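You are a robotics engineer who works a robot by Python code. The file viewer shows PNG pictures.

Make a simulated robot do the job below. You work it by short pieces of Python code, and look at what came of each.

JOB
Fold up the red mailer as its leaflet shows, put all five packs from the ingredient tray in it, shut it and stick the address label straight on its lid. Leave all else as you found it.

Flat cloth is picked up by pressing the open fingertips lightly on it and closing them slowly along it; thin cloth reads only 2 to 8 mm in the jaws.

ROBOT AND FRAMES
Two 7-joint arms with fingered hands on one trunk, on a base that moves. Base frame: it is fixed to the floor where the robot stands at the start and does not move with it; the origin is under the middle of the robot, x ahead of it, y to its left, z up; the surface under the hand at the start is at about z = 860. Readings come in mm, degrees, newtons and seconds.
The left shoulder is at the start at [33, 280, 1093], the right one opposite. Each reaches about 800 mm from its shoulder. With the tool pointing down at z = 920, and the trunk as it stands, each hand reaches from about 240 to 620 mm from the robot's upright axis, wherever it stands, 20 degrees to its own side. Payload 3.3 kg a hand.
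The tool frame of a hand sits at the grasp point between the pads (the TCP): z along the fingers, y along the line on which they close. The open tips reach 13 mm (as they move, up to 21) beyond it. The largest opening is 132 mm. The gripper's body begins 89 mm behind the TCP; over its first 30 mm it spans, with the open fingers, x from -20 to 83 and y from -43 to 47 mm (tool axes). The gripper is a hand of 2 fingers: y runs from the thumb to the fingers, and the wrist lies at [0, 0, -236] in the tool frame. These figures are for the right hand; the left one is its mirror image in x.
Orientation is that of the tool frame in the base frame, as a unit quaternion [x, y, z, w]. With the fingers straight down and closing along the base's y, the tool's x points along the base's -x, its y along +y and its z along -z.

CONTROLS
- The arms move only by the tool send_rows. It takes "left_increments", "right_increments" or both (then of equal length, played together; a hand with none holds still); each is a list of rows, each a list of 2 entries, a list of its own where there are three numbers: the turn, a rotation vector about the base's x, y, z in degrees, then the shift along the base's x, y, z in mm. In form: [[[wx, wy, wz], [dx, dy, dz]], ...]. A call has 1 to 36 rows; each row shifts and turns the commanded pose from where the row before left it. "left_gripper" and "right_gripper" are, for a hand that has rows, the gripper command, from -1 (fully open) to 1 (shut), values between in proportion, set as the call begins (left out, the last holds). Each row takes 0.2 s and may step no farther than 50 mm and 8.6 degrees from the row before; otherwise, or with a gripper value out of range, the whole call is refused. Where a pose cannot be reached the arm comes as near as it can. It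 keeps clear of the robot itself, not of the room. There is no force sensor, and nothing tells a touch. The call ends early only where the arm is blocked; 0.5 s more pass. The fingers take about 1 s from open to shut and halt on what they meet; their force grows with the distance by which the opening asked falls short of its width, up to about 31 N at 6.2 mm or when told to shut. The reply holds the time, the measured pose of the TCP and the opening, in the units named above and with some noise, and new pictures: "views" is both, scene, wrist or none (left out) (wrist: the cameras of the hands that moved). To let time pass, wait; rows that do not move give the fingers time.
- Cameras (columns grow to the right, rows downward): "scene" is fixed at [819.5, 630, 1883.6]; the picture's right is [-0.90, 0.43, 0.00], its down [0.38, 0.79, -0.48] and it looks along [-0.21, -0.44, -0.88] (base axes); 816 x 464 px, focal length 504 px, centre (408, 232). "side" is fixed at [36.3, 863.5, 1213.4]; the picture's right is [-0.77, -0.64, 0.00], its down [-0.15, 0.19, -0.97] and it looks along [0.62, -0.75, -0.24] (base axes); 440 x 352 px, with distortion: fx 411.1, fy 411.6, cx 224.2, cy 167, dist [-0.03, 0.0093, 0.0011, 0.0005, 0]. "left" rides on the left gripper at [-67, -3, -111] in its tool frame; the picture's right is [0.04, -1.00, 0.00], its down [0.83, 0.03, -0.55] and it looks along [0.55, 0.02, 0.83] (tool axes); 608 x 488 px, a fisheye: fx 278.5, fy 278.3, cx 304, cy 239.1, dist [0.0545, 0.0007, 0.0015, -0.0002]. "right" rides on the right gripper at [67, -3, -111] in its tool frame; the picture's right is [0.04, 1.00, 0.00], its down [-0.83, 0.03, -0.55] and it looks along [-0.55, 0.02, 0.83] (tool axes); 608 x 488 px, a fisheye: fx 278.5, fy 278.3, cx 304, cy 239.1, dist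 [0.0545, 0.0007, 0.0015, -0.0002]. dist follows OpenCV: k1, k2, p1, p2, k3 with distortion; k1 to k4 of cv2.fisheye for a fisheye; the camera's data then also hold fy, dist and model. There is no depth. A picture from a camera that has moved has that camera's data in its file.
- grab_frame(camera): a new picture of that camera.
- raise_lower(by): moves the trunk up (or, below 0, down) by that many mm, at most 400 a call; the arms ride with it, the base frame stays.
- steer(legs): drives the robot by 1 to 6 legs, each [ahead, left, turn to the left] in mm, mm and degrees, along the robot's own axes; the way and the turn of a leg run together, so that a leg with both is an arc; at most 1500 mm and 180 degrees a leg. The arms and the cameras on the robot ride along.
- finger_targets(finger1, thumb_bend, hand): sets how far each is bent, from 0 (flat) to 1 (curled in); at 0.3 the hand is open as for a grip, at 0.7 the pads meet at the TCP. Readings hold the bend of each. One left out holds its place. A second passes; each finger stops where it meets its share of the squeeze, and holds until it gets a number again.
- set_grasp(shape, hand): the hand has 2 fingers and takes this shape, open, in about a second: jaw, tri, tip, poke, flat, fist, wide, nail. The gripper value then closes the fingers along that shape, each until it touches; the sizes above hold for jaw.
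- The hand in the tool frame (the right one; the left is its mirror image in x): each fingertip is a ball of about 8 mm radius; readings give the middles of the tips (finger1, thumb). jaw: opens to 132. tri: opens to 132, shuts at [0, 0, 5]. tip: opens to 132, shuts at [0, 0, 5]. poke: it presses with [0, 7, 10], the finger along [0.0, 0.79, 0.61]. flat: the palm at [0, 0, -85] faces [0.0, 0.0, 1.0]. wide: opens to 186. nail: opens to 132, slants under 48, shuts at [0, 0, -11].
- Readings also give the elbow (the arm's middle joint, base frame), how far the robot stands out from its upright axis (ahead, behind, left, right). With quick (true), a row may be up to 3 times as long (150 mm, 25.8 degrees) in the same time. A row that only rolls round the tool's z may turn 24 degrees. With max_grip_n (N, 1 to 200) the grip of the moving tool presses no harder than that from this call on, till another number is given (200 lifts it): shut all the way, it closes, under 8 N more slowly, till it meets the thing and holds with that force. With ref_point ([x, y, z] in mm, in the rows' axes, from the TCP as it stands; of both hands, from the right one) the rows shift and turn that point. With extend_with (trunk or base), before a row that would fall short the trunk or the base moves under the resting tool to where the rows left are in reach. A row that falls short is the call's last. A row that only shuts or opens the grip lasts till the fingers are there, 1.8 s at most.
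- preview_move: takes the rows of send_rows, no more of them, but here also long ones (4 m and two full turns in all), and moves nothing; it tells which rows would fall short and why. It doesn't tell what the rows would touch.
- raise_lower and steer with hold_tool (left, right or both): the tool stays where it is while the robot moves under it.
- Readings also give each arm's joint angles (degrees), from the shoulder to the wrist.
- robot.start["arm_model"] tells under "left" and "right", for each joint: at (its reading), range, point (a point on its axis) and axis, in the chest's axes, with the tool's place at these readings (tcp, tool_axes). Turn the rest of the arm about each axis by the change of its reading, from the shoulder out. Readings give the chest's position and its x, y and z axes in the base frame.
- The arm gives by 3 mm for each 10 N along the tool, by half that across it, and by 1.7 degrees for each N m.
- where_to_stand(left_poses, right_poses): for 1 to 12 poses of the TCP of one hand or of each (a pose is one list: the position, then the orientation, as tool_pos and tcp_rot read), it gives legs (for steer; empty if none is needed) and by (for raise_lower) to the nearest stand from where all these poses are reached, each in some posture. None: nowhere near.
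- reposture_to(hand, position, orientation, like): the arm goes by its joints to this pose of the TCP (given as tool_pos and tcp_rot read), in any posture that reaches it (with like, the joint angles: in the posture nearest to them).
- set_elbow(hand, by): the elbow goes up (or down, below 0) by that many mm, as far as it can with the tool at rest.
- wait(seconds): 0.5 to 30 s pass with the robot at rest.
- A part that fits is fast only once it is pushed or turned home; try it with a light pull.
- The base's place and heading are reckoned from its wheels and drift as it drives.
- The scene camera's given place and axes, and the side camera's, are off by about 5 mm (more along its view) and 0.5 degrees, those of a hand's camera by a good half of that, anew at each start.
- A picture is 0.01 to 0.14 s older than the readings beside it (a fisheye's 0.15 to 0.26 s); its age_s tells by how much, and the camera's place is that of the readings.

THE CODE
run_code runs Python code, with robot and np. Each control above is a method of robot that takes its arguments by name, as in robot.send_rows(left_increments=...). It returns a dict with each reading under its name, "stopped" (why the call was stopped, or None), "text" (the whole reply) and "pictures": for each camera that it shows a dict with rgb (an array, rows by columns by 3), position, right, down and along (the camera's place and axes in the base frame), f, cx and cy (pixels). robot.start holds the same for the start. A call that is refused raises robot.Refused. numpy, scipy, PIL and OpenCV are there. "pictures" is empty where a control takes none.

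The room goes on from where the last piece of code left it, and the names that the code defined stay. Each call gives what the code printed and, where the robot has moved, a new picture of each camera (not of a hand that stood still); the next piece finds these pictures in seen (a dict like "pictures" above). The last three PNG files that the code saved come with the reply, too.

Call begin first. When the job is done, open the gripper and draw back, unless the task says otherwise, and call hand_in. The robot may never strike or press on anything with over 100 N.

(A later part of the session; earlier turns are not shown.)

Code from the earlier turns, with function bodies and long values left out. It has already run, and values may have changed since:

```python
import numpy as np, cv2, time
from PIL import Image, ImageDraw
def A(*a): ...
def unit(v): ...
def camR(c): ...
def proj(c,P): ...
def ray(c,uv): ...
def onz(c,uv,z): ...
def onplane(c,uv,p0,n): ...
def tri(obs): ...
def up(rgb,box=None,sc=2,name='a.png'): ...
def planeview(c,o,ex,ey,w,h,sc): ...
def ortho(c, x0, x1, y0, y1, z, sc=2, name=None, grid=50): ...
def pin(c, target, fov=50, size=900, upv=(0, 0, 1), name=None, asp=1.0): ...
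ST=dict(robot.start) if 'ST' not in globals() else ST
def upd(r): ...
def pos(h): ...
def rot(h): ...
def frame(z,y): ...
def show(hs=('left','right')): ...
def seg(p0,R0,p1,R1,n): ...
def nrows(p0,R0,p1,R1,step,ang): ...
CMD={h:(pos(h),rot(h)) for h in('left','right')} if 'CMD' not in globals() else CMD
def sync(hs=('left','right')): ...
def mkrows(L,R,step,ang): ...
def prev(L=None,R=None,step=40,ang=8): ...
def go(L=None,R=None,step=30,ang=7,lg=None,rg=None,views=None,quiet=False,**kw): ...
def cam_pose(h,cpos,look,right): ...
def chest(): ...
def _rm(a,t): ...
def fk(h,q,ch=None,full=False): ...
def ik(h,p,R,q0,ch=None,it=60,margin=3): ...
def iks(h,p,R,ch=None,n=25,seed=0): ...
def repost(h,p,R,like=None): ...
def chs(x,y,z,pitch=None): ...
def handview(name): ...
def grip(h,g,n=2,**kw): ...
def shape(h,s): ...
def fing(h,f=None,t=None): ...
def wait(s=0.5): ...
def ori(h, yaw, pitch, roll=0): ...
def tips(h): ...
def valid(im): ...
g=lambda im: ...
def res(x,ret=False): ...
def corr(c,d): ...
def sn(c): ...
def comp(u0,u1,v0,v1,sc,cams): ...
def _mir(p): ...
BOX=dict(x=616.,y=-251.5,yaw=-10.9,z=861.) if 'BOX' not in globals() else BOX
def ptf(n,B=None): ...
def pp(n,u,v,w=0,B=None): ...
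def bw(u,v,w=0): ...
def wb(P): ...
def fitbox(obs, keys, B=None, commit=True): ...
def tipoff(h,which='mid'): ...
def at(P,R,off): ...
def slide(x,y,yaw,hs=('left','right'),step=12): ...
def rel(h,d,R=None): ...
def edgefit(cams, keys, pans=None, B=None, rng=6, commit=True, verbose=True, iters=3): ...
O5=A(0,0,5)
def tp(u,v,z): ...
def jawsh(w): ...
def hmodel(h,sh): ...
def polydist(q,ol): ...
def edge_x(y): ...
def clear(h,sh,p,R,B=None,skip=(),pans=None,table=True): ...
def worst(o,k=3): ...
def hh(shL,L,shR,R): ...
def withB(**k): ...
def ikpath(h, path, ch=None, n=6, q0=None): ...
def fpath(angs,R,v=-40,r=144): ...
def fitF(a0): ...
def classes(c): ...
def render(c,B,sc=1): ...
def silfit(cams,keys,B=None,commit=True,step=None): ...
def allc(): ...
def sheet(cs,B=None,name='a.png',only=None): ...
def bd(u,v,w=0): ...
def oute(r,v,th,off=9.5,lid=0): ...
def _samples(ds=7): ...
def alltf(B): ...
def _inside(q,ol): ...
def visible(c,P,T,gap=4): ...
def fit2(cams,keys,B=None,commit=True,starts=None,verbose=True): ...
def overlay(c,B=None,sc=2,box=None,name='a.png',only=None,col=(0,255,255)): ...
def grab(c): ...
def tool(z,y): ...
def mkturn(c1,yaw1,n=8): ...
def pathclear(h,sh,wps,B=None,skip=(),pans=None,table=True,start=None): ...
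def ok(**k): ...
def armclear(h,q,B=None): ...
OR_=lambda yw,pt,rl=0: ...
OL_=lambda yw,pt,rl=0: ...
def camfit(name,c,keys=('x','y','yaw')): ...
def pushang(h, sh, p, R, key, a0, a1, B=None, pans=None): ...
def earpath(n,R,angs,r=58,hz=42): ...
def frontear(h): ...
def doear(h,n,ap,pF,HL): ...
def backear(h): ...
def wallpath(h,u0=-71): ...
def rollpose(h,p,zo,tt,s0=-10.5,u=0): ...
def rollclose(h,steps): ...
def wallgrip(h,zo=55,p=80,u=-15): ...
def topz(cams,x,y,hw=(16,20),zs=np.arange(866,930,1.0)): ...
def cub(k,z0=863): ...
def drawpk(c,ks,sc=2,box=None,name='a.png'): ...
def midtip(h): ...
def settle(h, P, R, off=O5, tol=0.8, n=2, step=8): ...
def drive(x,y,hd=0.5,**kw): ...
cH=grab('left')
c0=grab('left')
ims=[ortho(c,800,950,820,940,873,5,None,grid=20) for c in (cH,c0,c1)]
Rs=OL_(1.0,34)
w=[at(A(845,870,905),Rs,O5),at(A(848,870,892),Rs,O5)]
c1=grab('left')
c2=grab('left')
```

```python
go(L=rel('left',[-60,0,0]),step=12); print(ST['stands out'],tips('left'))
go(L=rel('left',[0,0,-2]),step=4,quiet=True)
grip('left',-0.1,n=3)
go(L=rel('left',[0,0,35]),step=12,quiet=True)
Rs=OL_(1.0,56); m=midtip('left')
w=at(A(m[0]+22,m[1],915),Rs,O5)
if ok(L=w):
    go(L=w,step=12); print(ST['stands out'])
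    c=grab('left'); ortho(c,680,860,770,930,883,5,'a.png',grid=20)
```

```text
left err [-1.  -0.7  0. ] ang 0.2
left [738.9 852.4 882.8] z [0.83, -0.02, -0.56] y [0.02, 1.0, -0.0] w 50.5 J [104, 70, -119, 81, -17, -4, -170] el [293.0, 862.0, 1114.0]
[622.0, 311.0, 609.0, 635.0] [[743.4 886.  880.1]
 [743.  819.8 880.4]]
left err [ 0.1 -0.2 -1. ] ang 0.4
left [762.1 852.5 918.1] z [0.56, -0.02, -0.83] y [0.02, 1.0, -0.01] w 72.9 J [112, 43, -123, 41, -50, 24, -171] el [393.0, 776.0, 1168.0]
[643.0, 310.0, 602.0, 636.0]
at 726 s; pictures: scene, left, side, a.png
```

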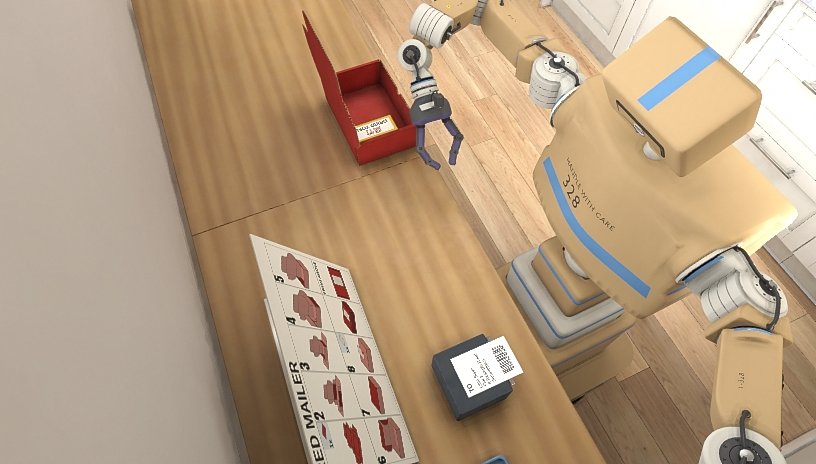

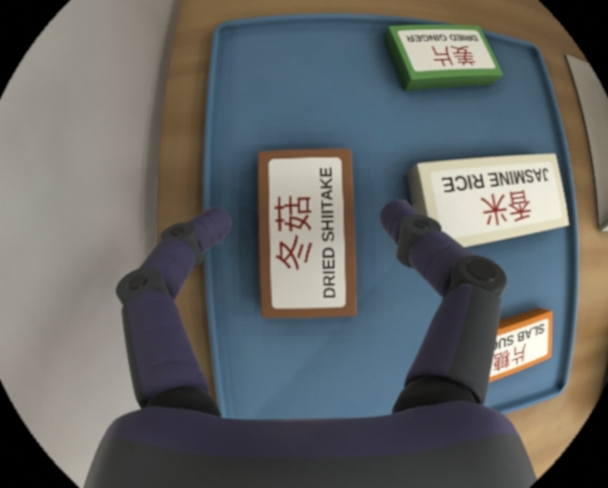

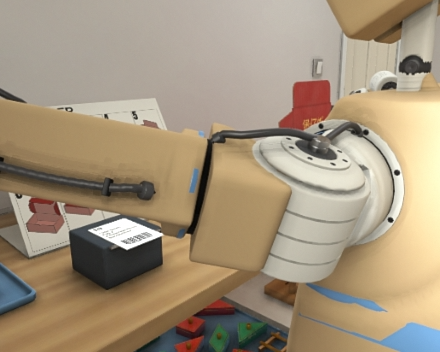

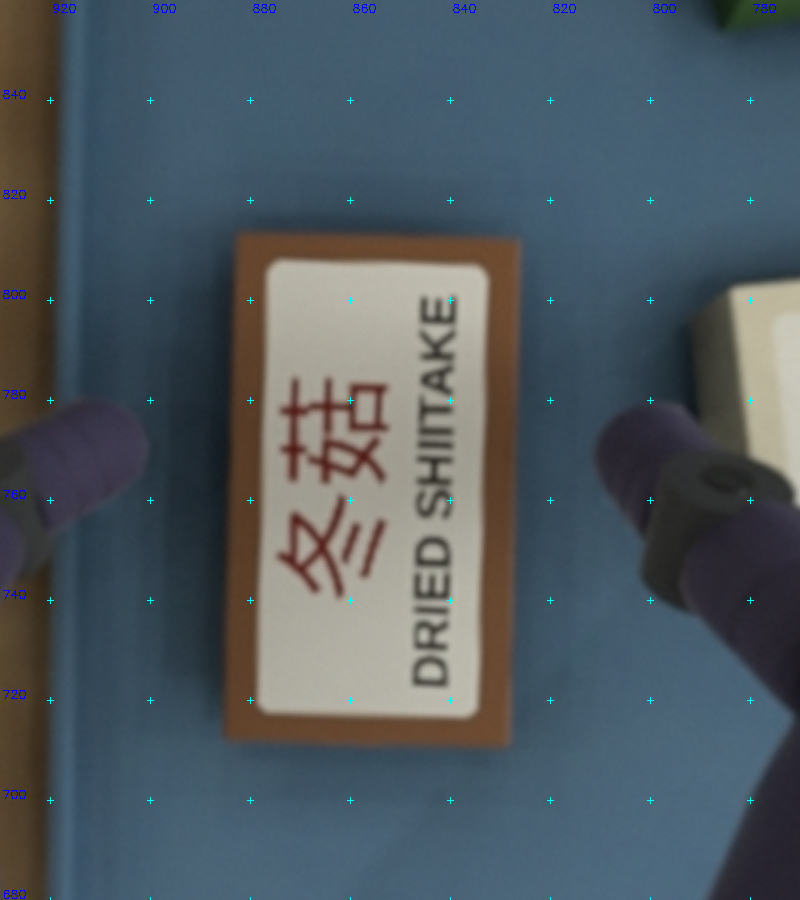

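```python
go(L=at(A(762,855,895),Rs,O5),step=10,lg=0.0,quiet=True)
go(L=at(A(762,855,877),Rs,O5),step=7); print(tips('left'))
grip('left',1,n=3,max_grip_n=12); print('w',ST['left_width'],tips('left')); zg=midtip('left')[2]
c1=grab('left')
go(L=rel('left',[0,0,30]),step=8,quiet=True); print('w',ST['left_width'])
go(L=rel('left',[-20,-30,45]),step=15,quiet=True); print(ST['stands out'])
r=upd(robot.raise_lower(by=150)); sync(); print(r['stopped']); show(); print(ST['chest position'],ST['stands out'])
c2=grab('left'); Image.fromarray(np.hstack([c1['rgb'],c2['rgb']])).save('a.png')
```

```text
left err [ 1.3 -0.2 -0.8] ang 0.4
left [760.5 854.8 880.3] z [0.56, -0.01, -0.83] y [0.01, 1.0, -0.0] w 65.5 J [108, 45, -122, 44, -45, 21, -170] el [390.0, 787.0, 1147.0]
[[763.3 896.4 876. ]
 [762.1 813.7 876.7]]
w 50.5 [[763.  889.2 877. ]
 [761.2 822.  877.7]]
w 50.5
[619.0, 310.0, 572.0, 636.0]
None
left [ 739.8  826.2 1104.6] z [0.56, -0.01, -0.83] y [0.01, 1.0, -0.0] w 50.5 J [117, 46, -120, 54, -57, 17, -168] el [363.0, 791.0, 1337.0]
right [ 444.    46.1 1123.6] z [0.07, 0.81, -0.58] y [1.0, -0.08, -0.0] w 19.3 J [73, 90, -57, 124, -56, 46, 152] el [204.0, -256.0, 1262.0]
[151.9, 313.1, 1249.6] [619.0, 310.0, 571.0, 634.0]
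at 735 s; pictures: scene, right, left, side, a.png
```

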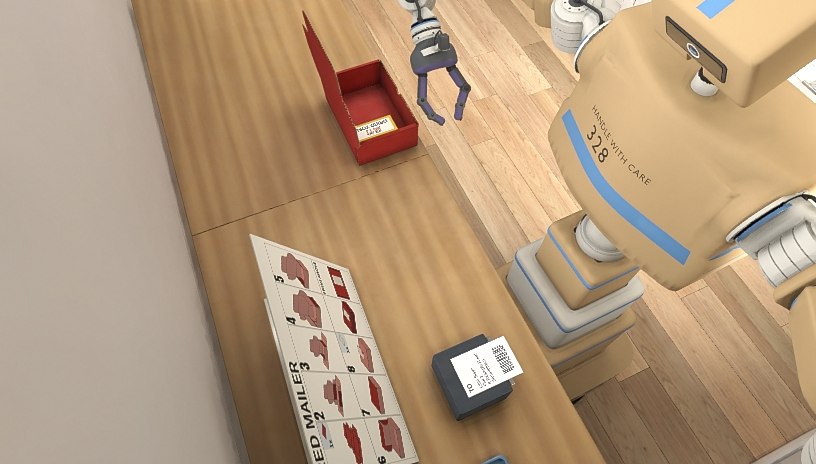

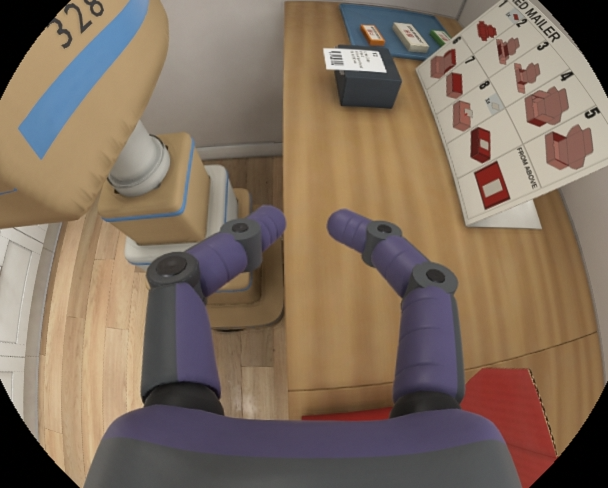

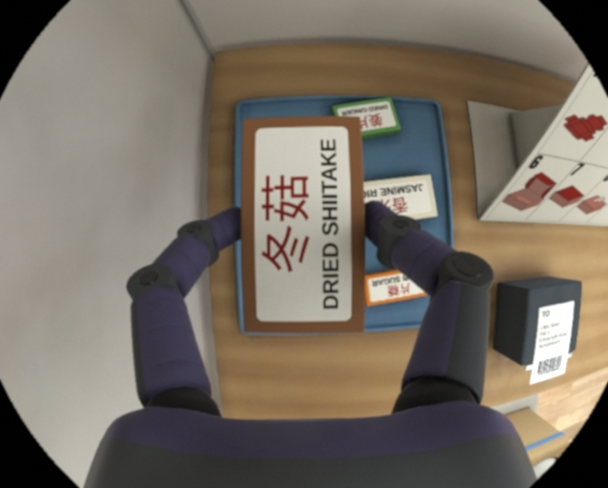

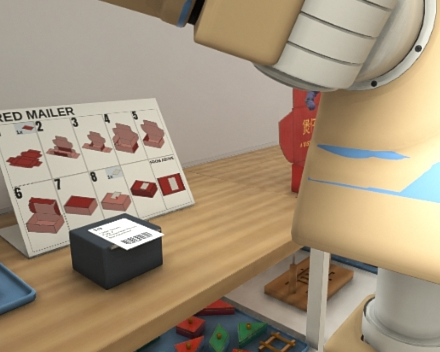

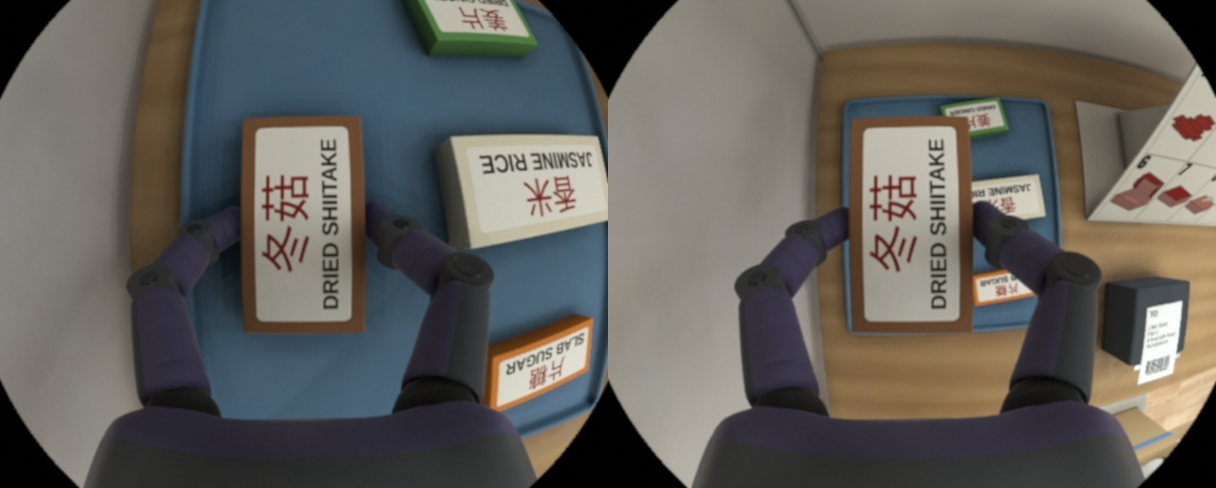

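```python
def tobox(R):
    bx,by,_=ST['robot x, y, heading']
    w=[at(A(bx+490,by+400,1060),R,O5),at(A(bx+388,by+150,1035),R,O5)]
    assert ok(L=w); go(L=w,step=30,quiet=True)
    drive(90,-362); show(['left'])
    cs=allc()
    fit2([cs[2],cs[3]],['x','y','yaw'],commit=True,starts=[{},{'x':BOX['x']+8},{'x':BOX['x']-8},{'y':BOX['y']+10},{'y':BOX['y']-10}])
    overlay(cs[3],None,2,(100,0,560,330),'a.png'); overlay(cs[2],None,3,(250,0,540,170),'b.png')
    return cs
cs=tobox(Rs)
```

```text
leg [ -68. -677.    0.] stopped None base [84.9, -374.8, 0.7] chest [89.4, -377.0, 1250.9] out [405.0, 310.0, 377.0, 637.0]
left [ 470.1 -223.1 1040.5] z [0.56, -0.01, -0.83] y [0.02, 1.0, 0.0] w 50.1 J [127, 10, -115, 135, -70, -16, -60] el [344.0, -64.0, 1414.0]
{'x': 515.7, 'y': -232.8, 'yaw': -0.3} score [1.5, 1.5, 1.5, 1.5, 1.5]
at 744 s; pictures: scene, right, left, side, a.png, b.png
```

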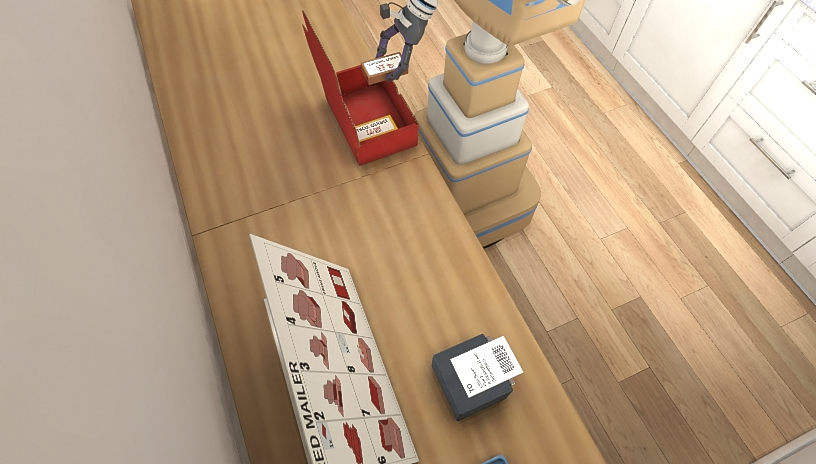

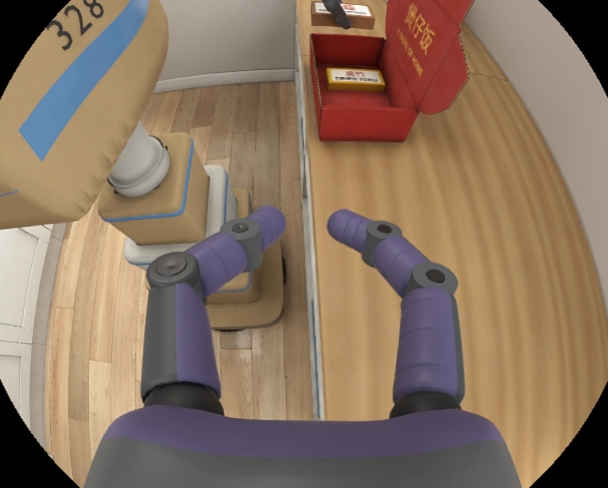

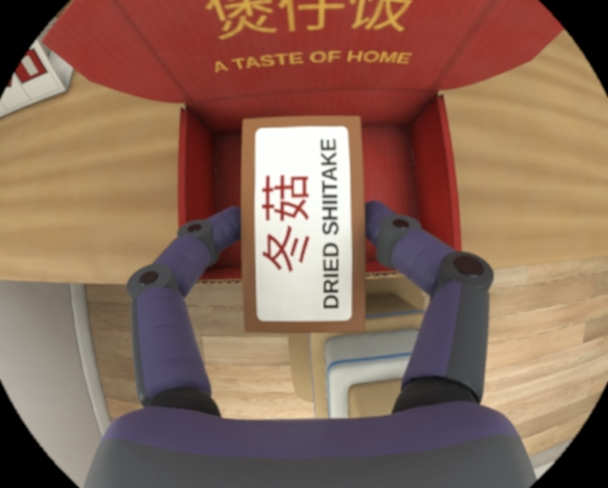

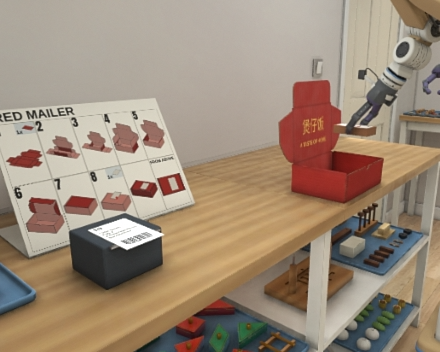

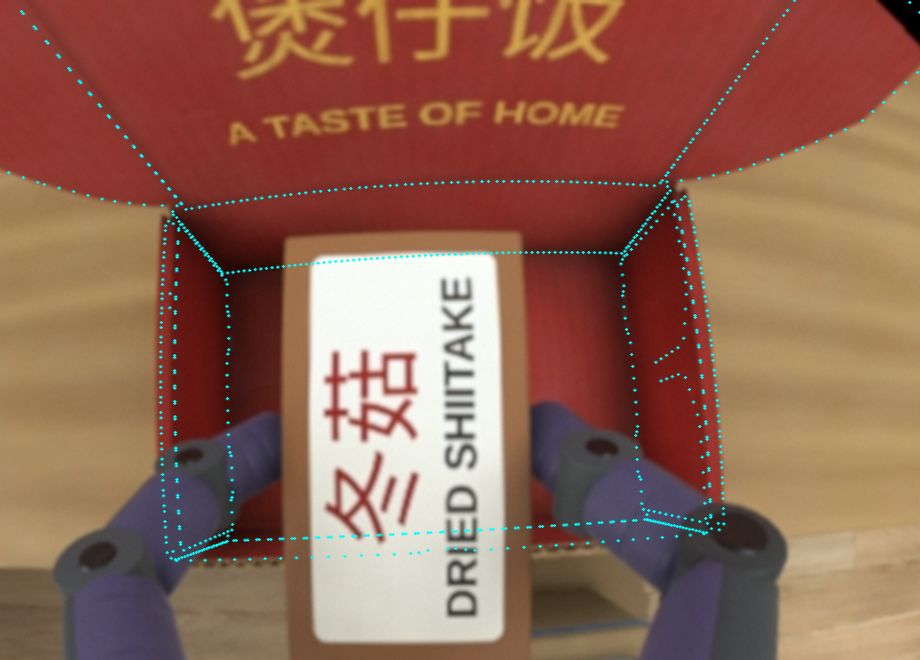

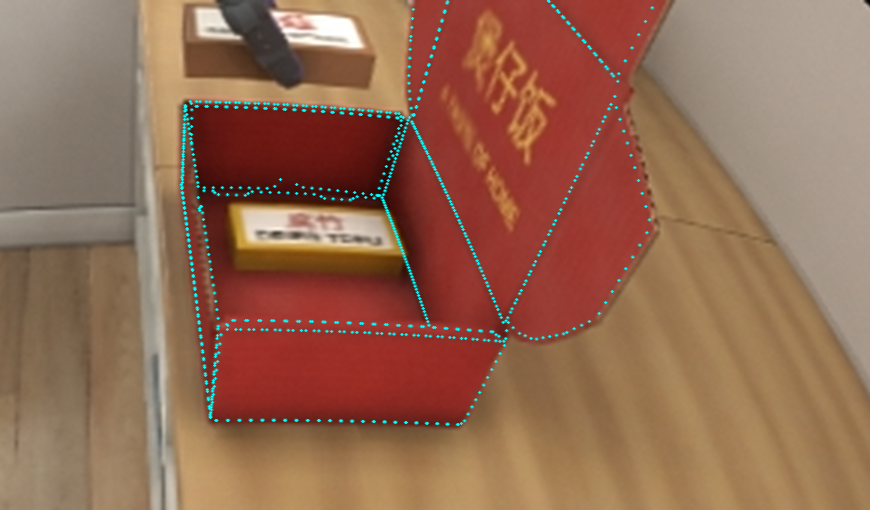

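```python
def place(u,v,z,pt,wopen,wheld,yawoff=0,look=True):
    off=tipoff('left'); R=OL_(-BOX['yaw']+yawoff,pt)
    w=[at(tp(min(u,5),v,1000),R,off),at(tp(u-1,v,max(945,z+30)),R,off),at(tp(u,v,z+4),R,off)]
    print(pathclear('left',jawsh(wheld),w),worst(clear('left',jawsh(wopen),*at(tp(u,v,z),R,off),skip=[('base','')],table=False),2))
    assert ok(L=w); go(L=w[:2],step=20,quiet=True); go(L=w[2],step=10,quiet=True)
    settle('left',tp(u,v,z),R,off,n=1); print('cmd-meas',CMD['left'][0]-pos('left'))
    return R
def leave(R,g):
    grip('left',g,n=3); print(ST['left_width']); cA=grab('left')
    go(L=rel('left',[0,0,45]),step=12,quiet=True); go(L=at(tp(0,0,975),R,O5),step=15,quiet=True); cB=grab('left')
    go(L=at(tp(-35,10,1030),R,O5),step=20,quiet=True); cC=grab('left')
    Image.fromarray(np.hstack([cA['rgb'],cB['rgb'],cC['rgb']])).save('a.png'); return cA,cB,cC
R=place(16,-46,876.0,56,64,54)
V=leave(R,0.03)
for u,v in((11,42),(16,-46)): x,y,_=tp(u,v,0); print(topz(V,x,y))
```

```text
[(63.8, 'IR', 'ttip'), (28.5, 'IR', 't2'), (7.8, 'IR', 't1')] [(7.3, 'IR', 't1'), (7.7, 'FR', 't1')]
settled [ 531.5 -279.4  876.1]
cmd-meas [0.3 0.7 0.4]
64.1
(np.float64(869.0), np.float64(0.92))
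(np.float64(880.0), np.float64(0.9))
at 754 s; pictures: scene, left, side, a.png
```

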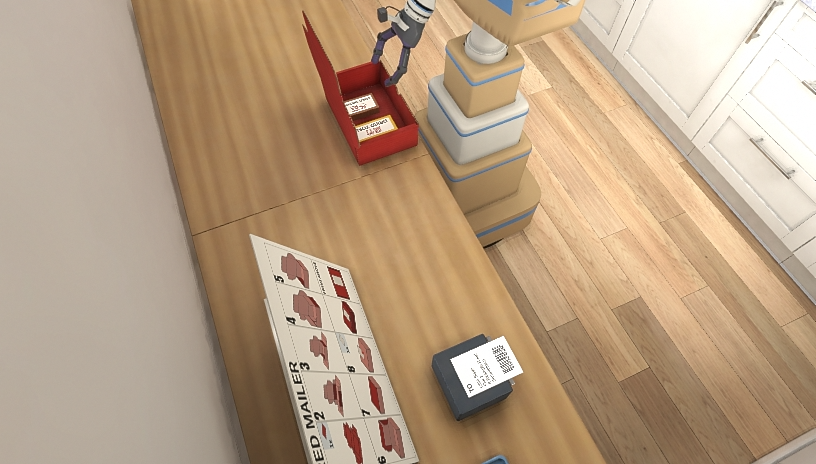

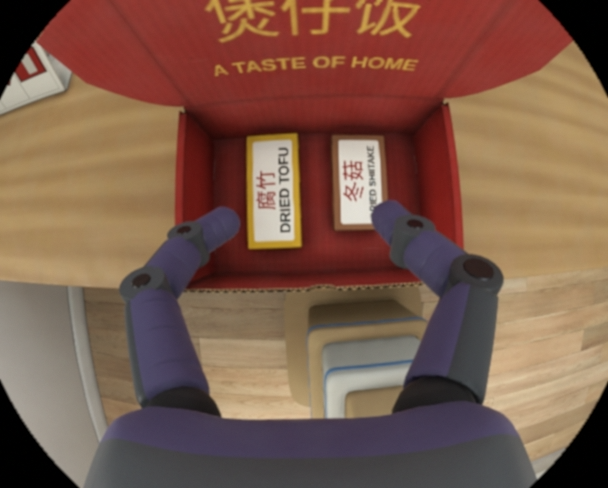

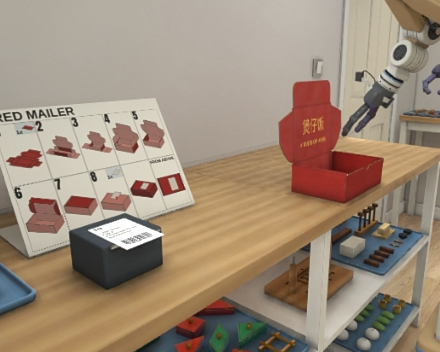

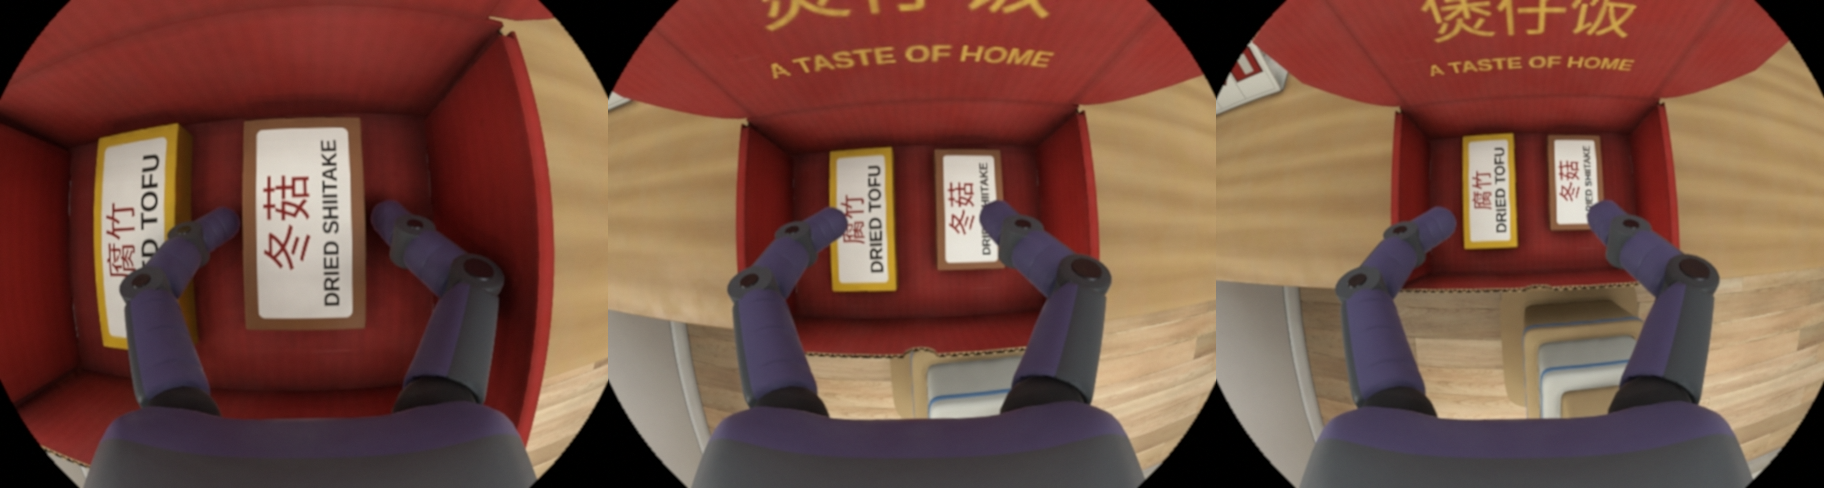

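```python
def totray(hover,R,down=0):
    drive(145,321)
    w=[at(A(640,680,1080+0*down),R,O5),at(A(hover[0],hover[1],hover[2]+down),R,O5)]
    assert ok(L=w); go(L=w,step=30,quiet=True); cH=grab('left')
    if down:
        r=upd(robot.raise_lower(by=-down)); sync(); assert not r['stopped']
    show(['left']); print(ST['chest position'],ST['stands out'])
    return cH,grab('left')
Rr=OL_(-5,52)
cH,c0=totray((750,735,985),Rr,110)
fing('left',0.24,0.24); print(ST['left_width'],ST['left_fingertips'])
w=at(A(778,722,935),Rr,O5)
if ok(L=w):
    go(L=w,step=15); c1=grab('left'); print(topz([cH,c0,c1],778,720),topz([cH,c0,c1],898,738,hw=(12,20)),topz([cH,c0,c1],667,712,hw=(10,20)))
    ortho(c1,690,870,610,820,886,4.5,'a.png',grid=20)
```

```text
leg [ 68. 695.   0.] stopped None base [143.2, 333.3, 1.1] chest [152.3, 332.1, 1250.0] out [412.0, 310.0, 376.0, 637.0]
left [747.2 735.7 989.8] z [0.61, 0.05, -0.79] y [-0.09, 1.0, -0.0] w 63.8 J [113, 46, -104, 79, -64, -9, -144] el [374.0, 808.0, 1218.0]
[159.7, 335.1, 1142.0] [628.0, 310.0, 537.0, 636.0]
110.1 [[-0.3, 69.8, 5.2], [-0.3, -55.3, 5.9]]
left err [ 0.1  2.1 -0.7] ang 0.2
left [775.  723.8 938.2] z [0.61, 0.05, -0.79] y [-0.09, 1.0, -0.0] w 141.1 J [106, 40, -105, 72, -56, -10, -146] el [401.0, 790.0, 1192.0]
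(np.float64(901.0), np.float64(0.93)) (np.float64(879.0), np.float64(0.89)) (np.float64(884.0), np.float64(0.86))
at 765 s; pictures: scene, right, left, side, a.png
```

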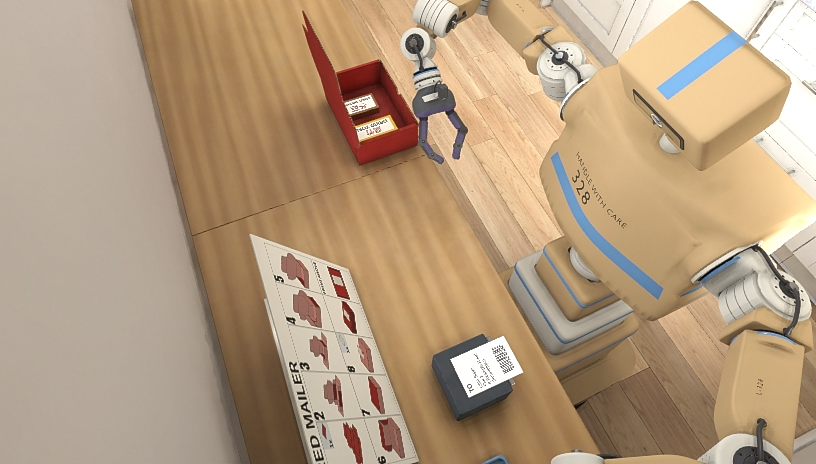

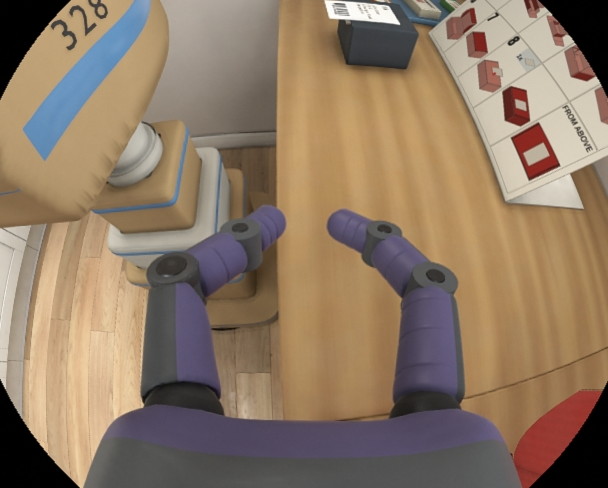

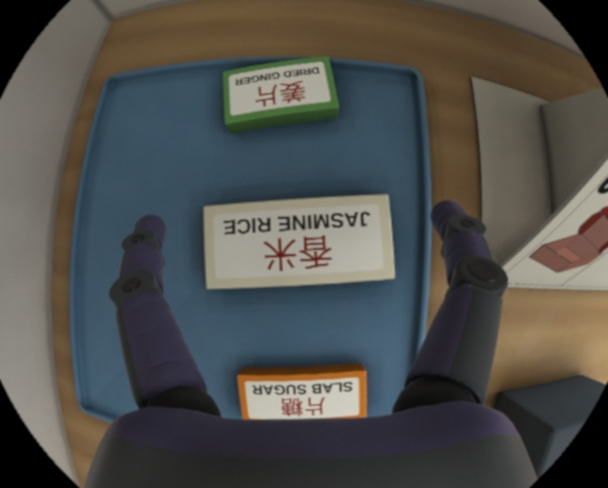

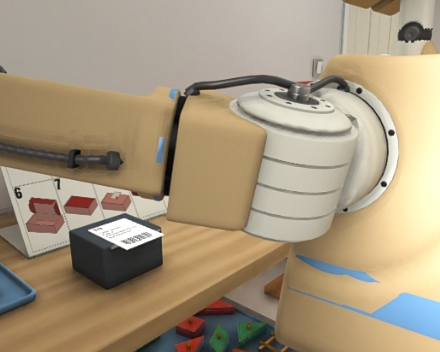

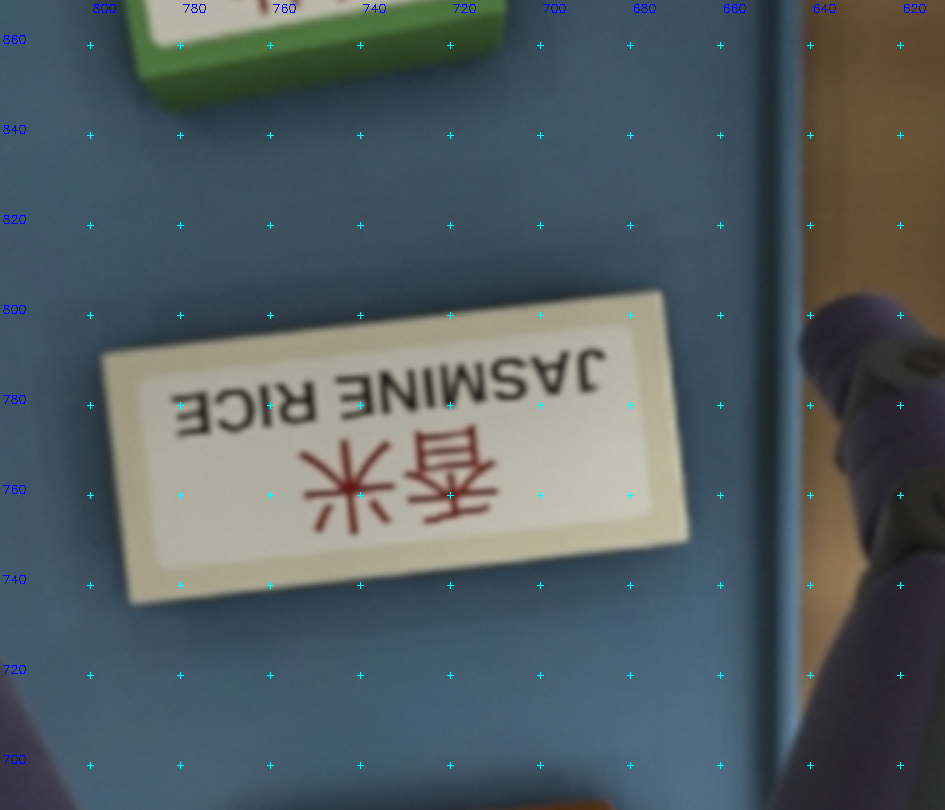

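```python
Rr=OL_(-6.4,52); off=tipoff('left'); print(ST['left_fingertips'])
go(L=at(A(770.5,732,915),Rr,off),step=10,quiet=True); c2=grab('left')
go(L=at(A(770.5,732,898),Rr,off),step=8); print(tips('left'))
c3=grab('left'); 
Image.fromarray(np.hstack([ortho(c,720,830,640,830,886,4.5,None,grid=20) for c in(c2,c3)])).save('a.png')
```

```text
[[0.3, 80.4, 3.6], [0.1, -74.8, 4.0]]
left err [-0.2  0.7  1.3] ang 0.3
left [768.4 729.7 902.4] z [0.61, 0.07, -0.79] y [-0.11, 0.99, 0.0] w 145.9 J [102, 42, -106, 73, -52, -13, -145] el [398.0, 793.0, 1172.0]
[[761.7 809.8 899.5]
 [777.9 649.  901.2]]
at 768 s; pictures: scene, left, side, a.png
```

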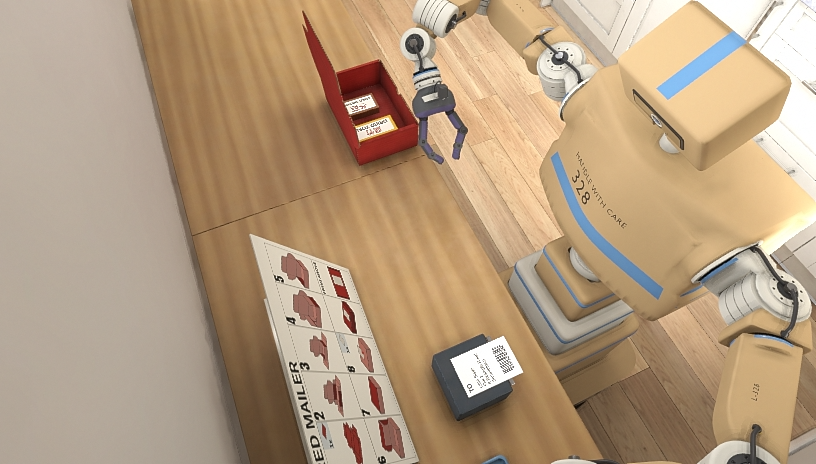

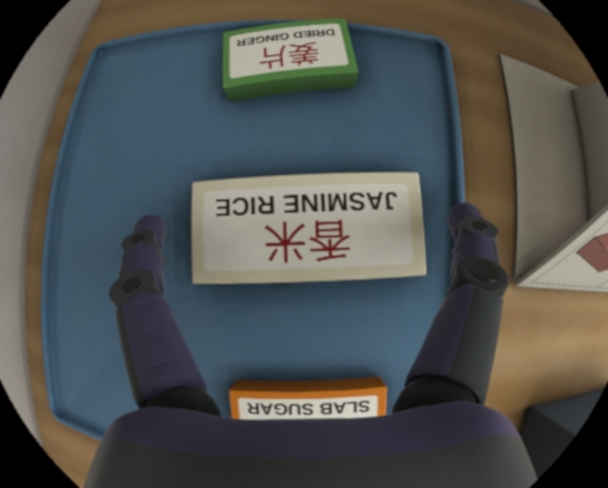

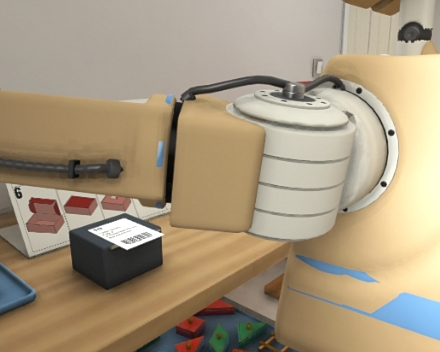

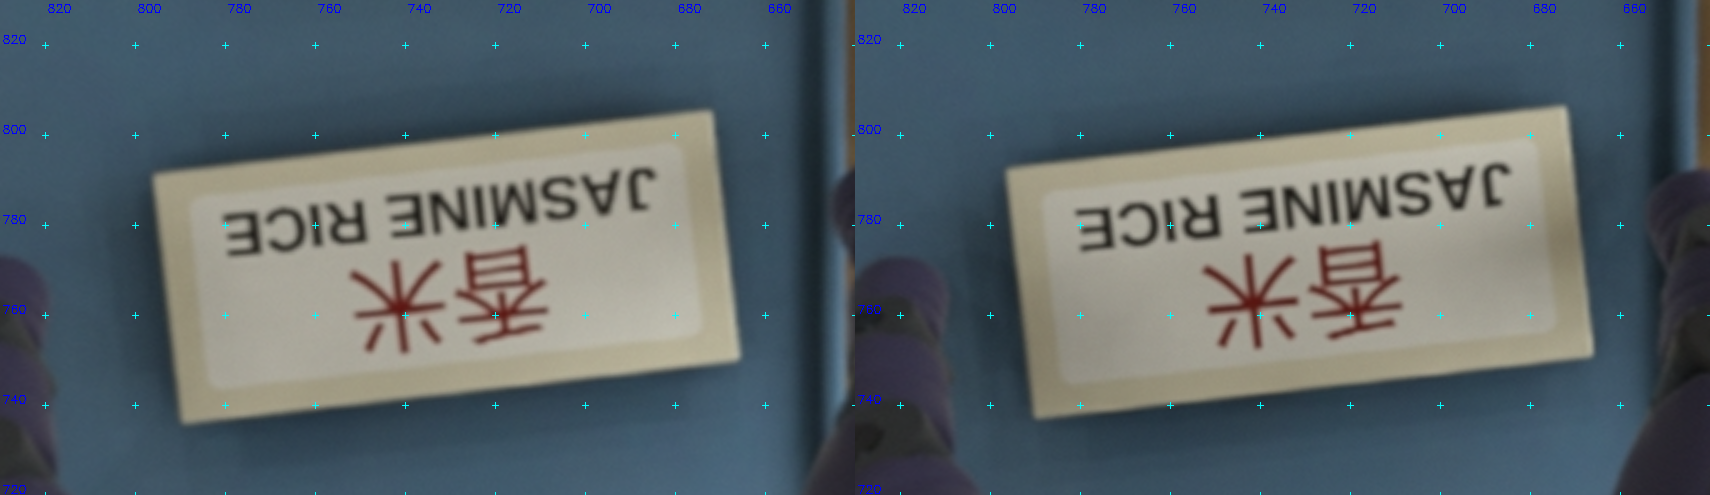

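```python
off=tipoff('left')
go(L=at(A(771.5,732.5,892),Rr,off),step=6,quiet=True)
go(L=at(A(771.5,732.5,877),Rr,off),step=6); print(tips('left'))
grip('left',1,n=3,max_grip_n=14); print('w',ST['left_width'],tips('left')); zg=midtip('left')[2]
c1=grab('left')
go(L=rel('left',[0,0,24]),step=6,quiet=True); print('w',ST['left_width'])
c2=grab('left'); Image.fromarray(np.hstack([c1['rgb'],c2['rgb']])).save('a.png')
```

```text
left err [-0.4  0.  -1. ] ang 0.3
left [769.7 732.8 878.1] z [0.61, 0.07, -0.79] y [-0.11, 0.99, 0.0] w 145.9 J [99, 42, -107, 72, -48, -14, -146] el [400.0, 794.0, 1158.0]
[[762.9 812.9 875.3]
 [779.2 652.1 876.8]]
w 122.0 [[765.8 801.4 874.4]
 [779.1 664.6 874.2]]
w 122.2
at 772 s; pictures: scene, left, side, a.png
```

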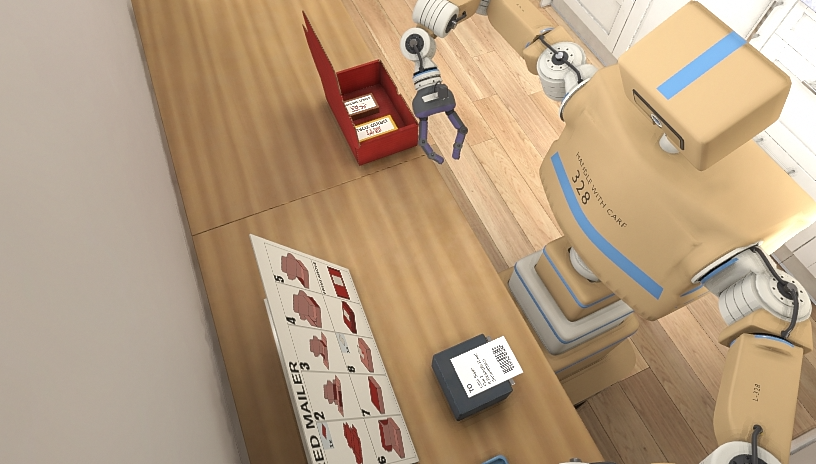

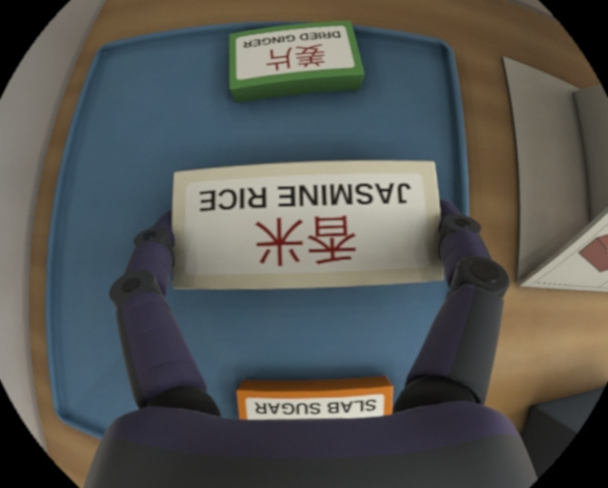

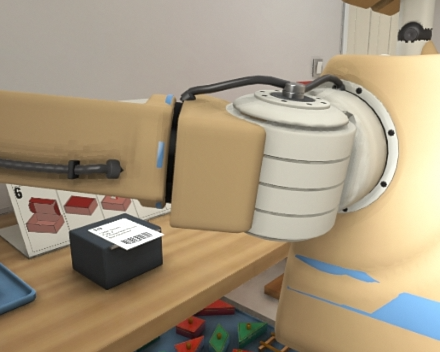

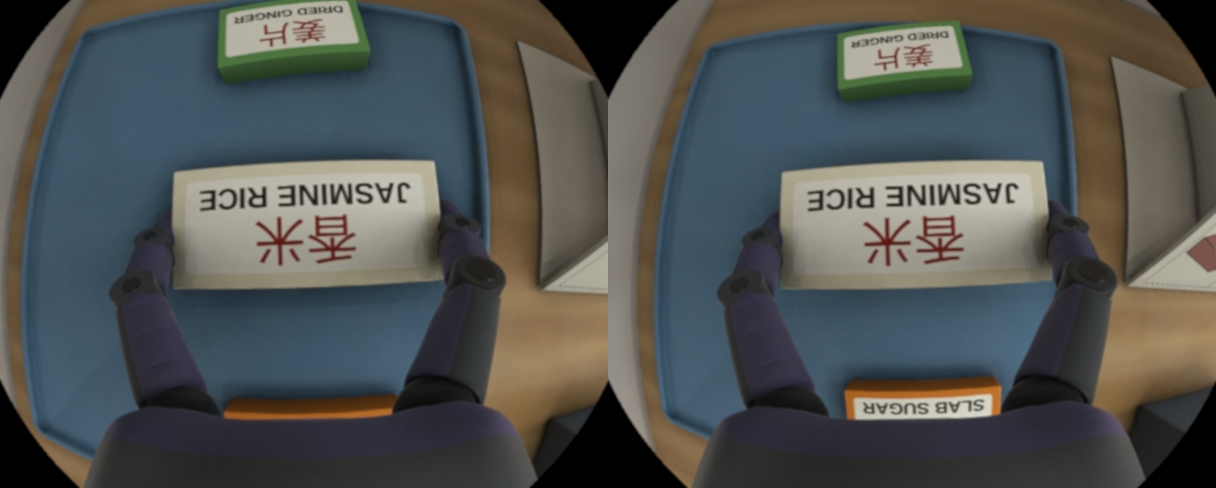

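```python
go(L=rel('left',[-25,5,60]),step=15,quiet=True)
r=upd(robot.raise_lower(by=110)); sync(); assert not r['stopped']
cs=tobox(OL_(0,52)); print(ST['left_width'])
```

```text
leg [ -67. -694.    0.] stopped None base [94.7, -367.6, 1.6] chest [102.1, -370.5, 1251.1] out [401.0, 310.0, 347.0, 636.0]
left [ 476.  -217.8 1037.3] z [0.62, 0.0, -0.79] y [-0.01, 1.0, -0.0] w 122.4 J [130, 3, -119, 138, -69, -21, -50] el [345.0, -91.0, 1422.0]
{'x': 521.5, 'y': -227.0, 'yaw': 1.0} score [1.76, 1.76, 1.76, 1.76, 1.76]
122.4
at 783 s; pictures: scene, right, left, side, a.png, b.png
```

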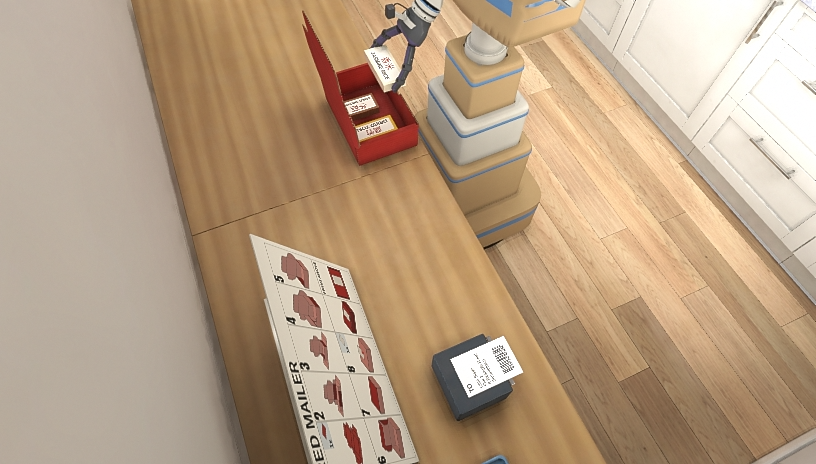

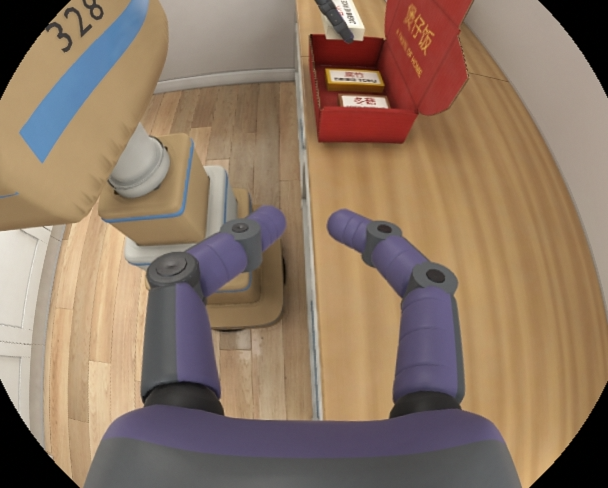

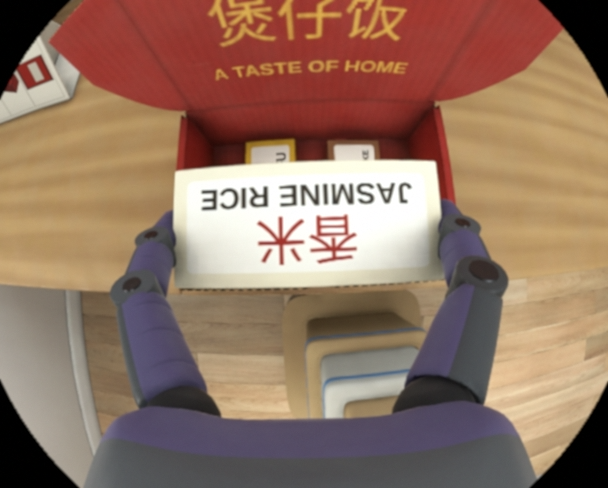

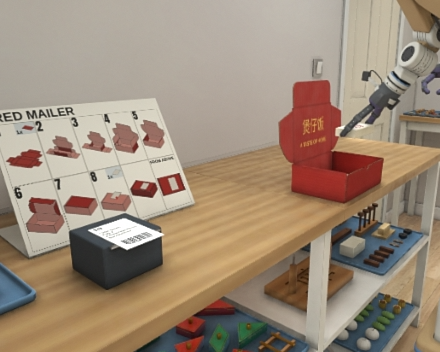

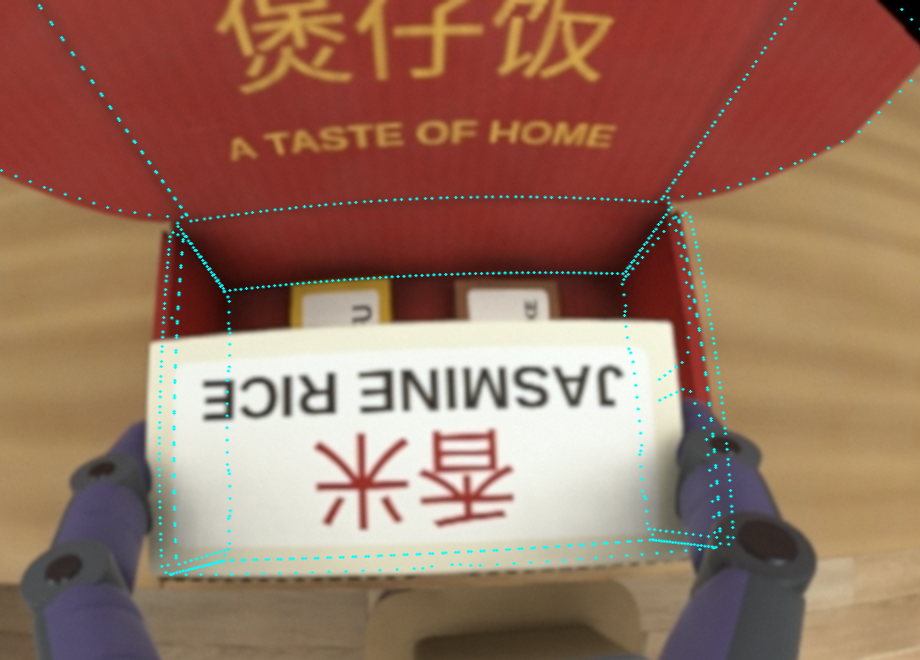

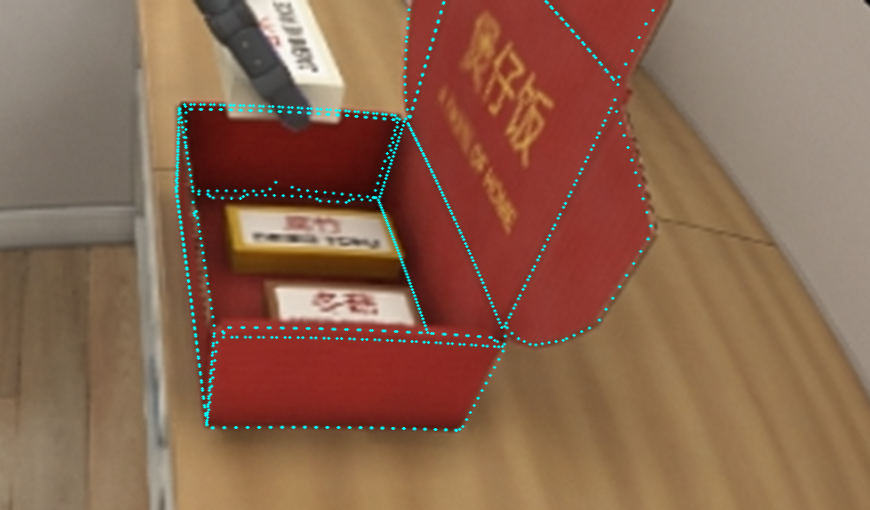

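```python
R=place(41,0,894.5,52,132,124)
off=tipoff('left')
for z in (893,891.5):
    go(L=rel('left',[0,0,-1.5]),step=3,quiet=True); print(midtip('left'),CMD['left'][0]-pos('left'))
c=grab('left'); c2=grab('right'); up(c2,(290,20,460,150),5,'b.png');
```

```text
[(68.0, 'IL', 'ftip'), (35.6, 'lid', 'ttip'), (29.0, 'base', 'ttip')] [(29.9, 'IL', 'f2'), (32.1, 'B', 'ftip')]
settled [ 562.1 -228.1  894.5]
cmd-meas [ 0.4  1.  -0.4]
[ 562.6 -226.7  895.4] [-0.  -1.  -2.3]
[ 563.  -227.1  895.2] [-0.4 -0.6 -3.6]
at 788 s; pictures: scene, left, side, b.png
```

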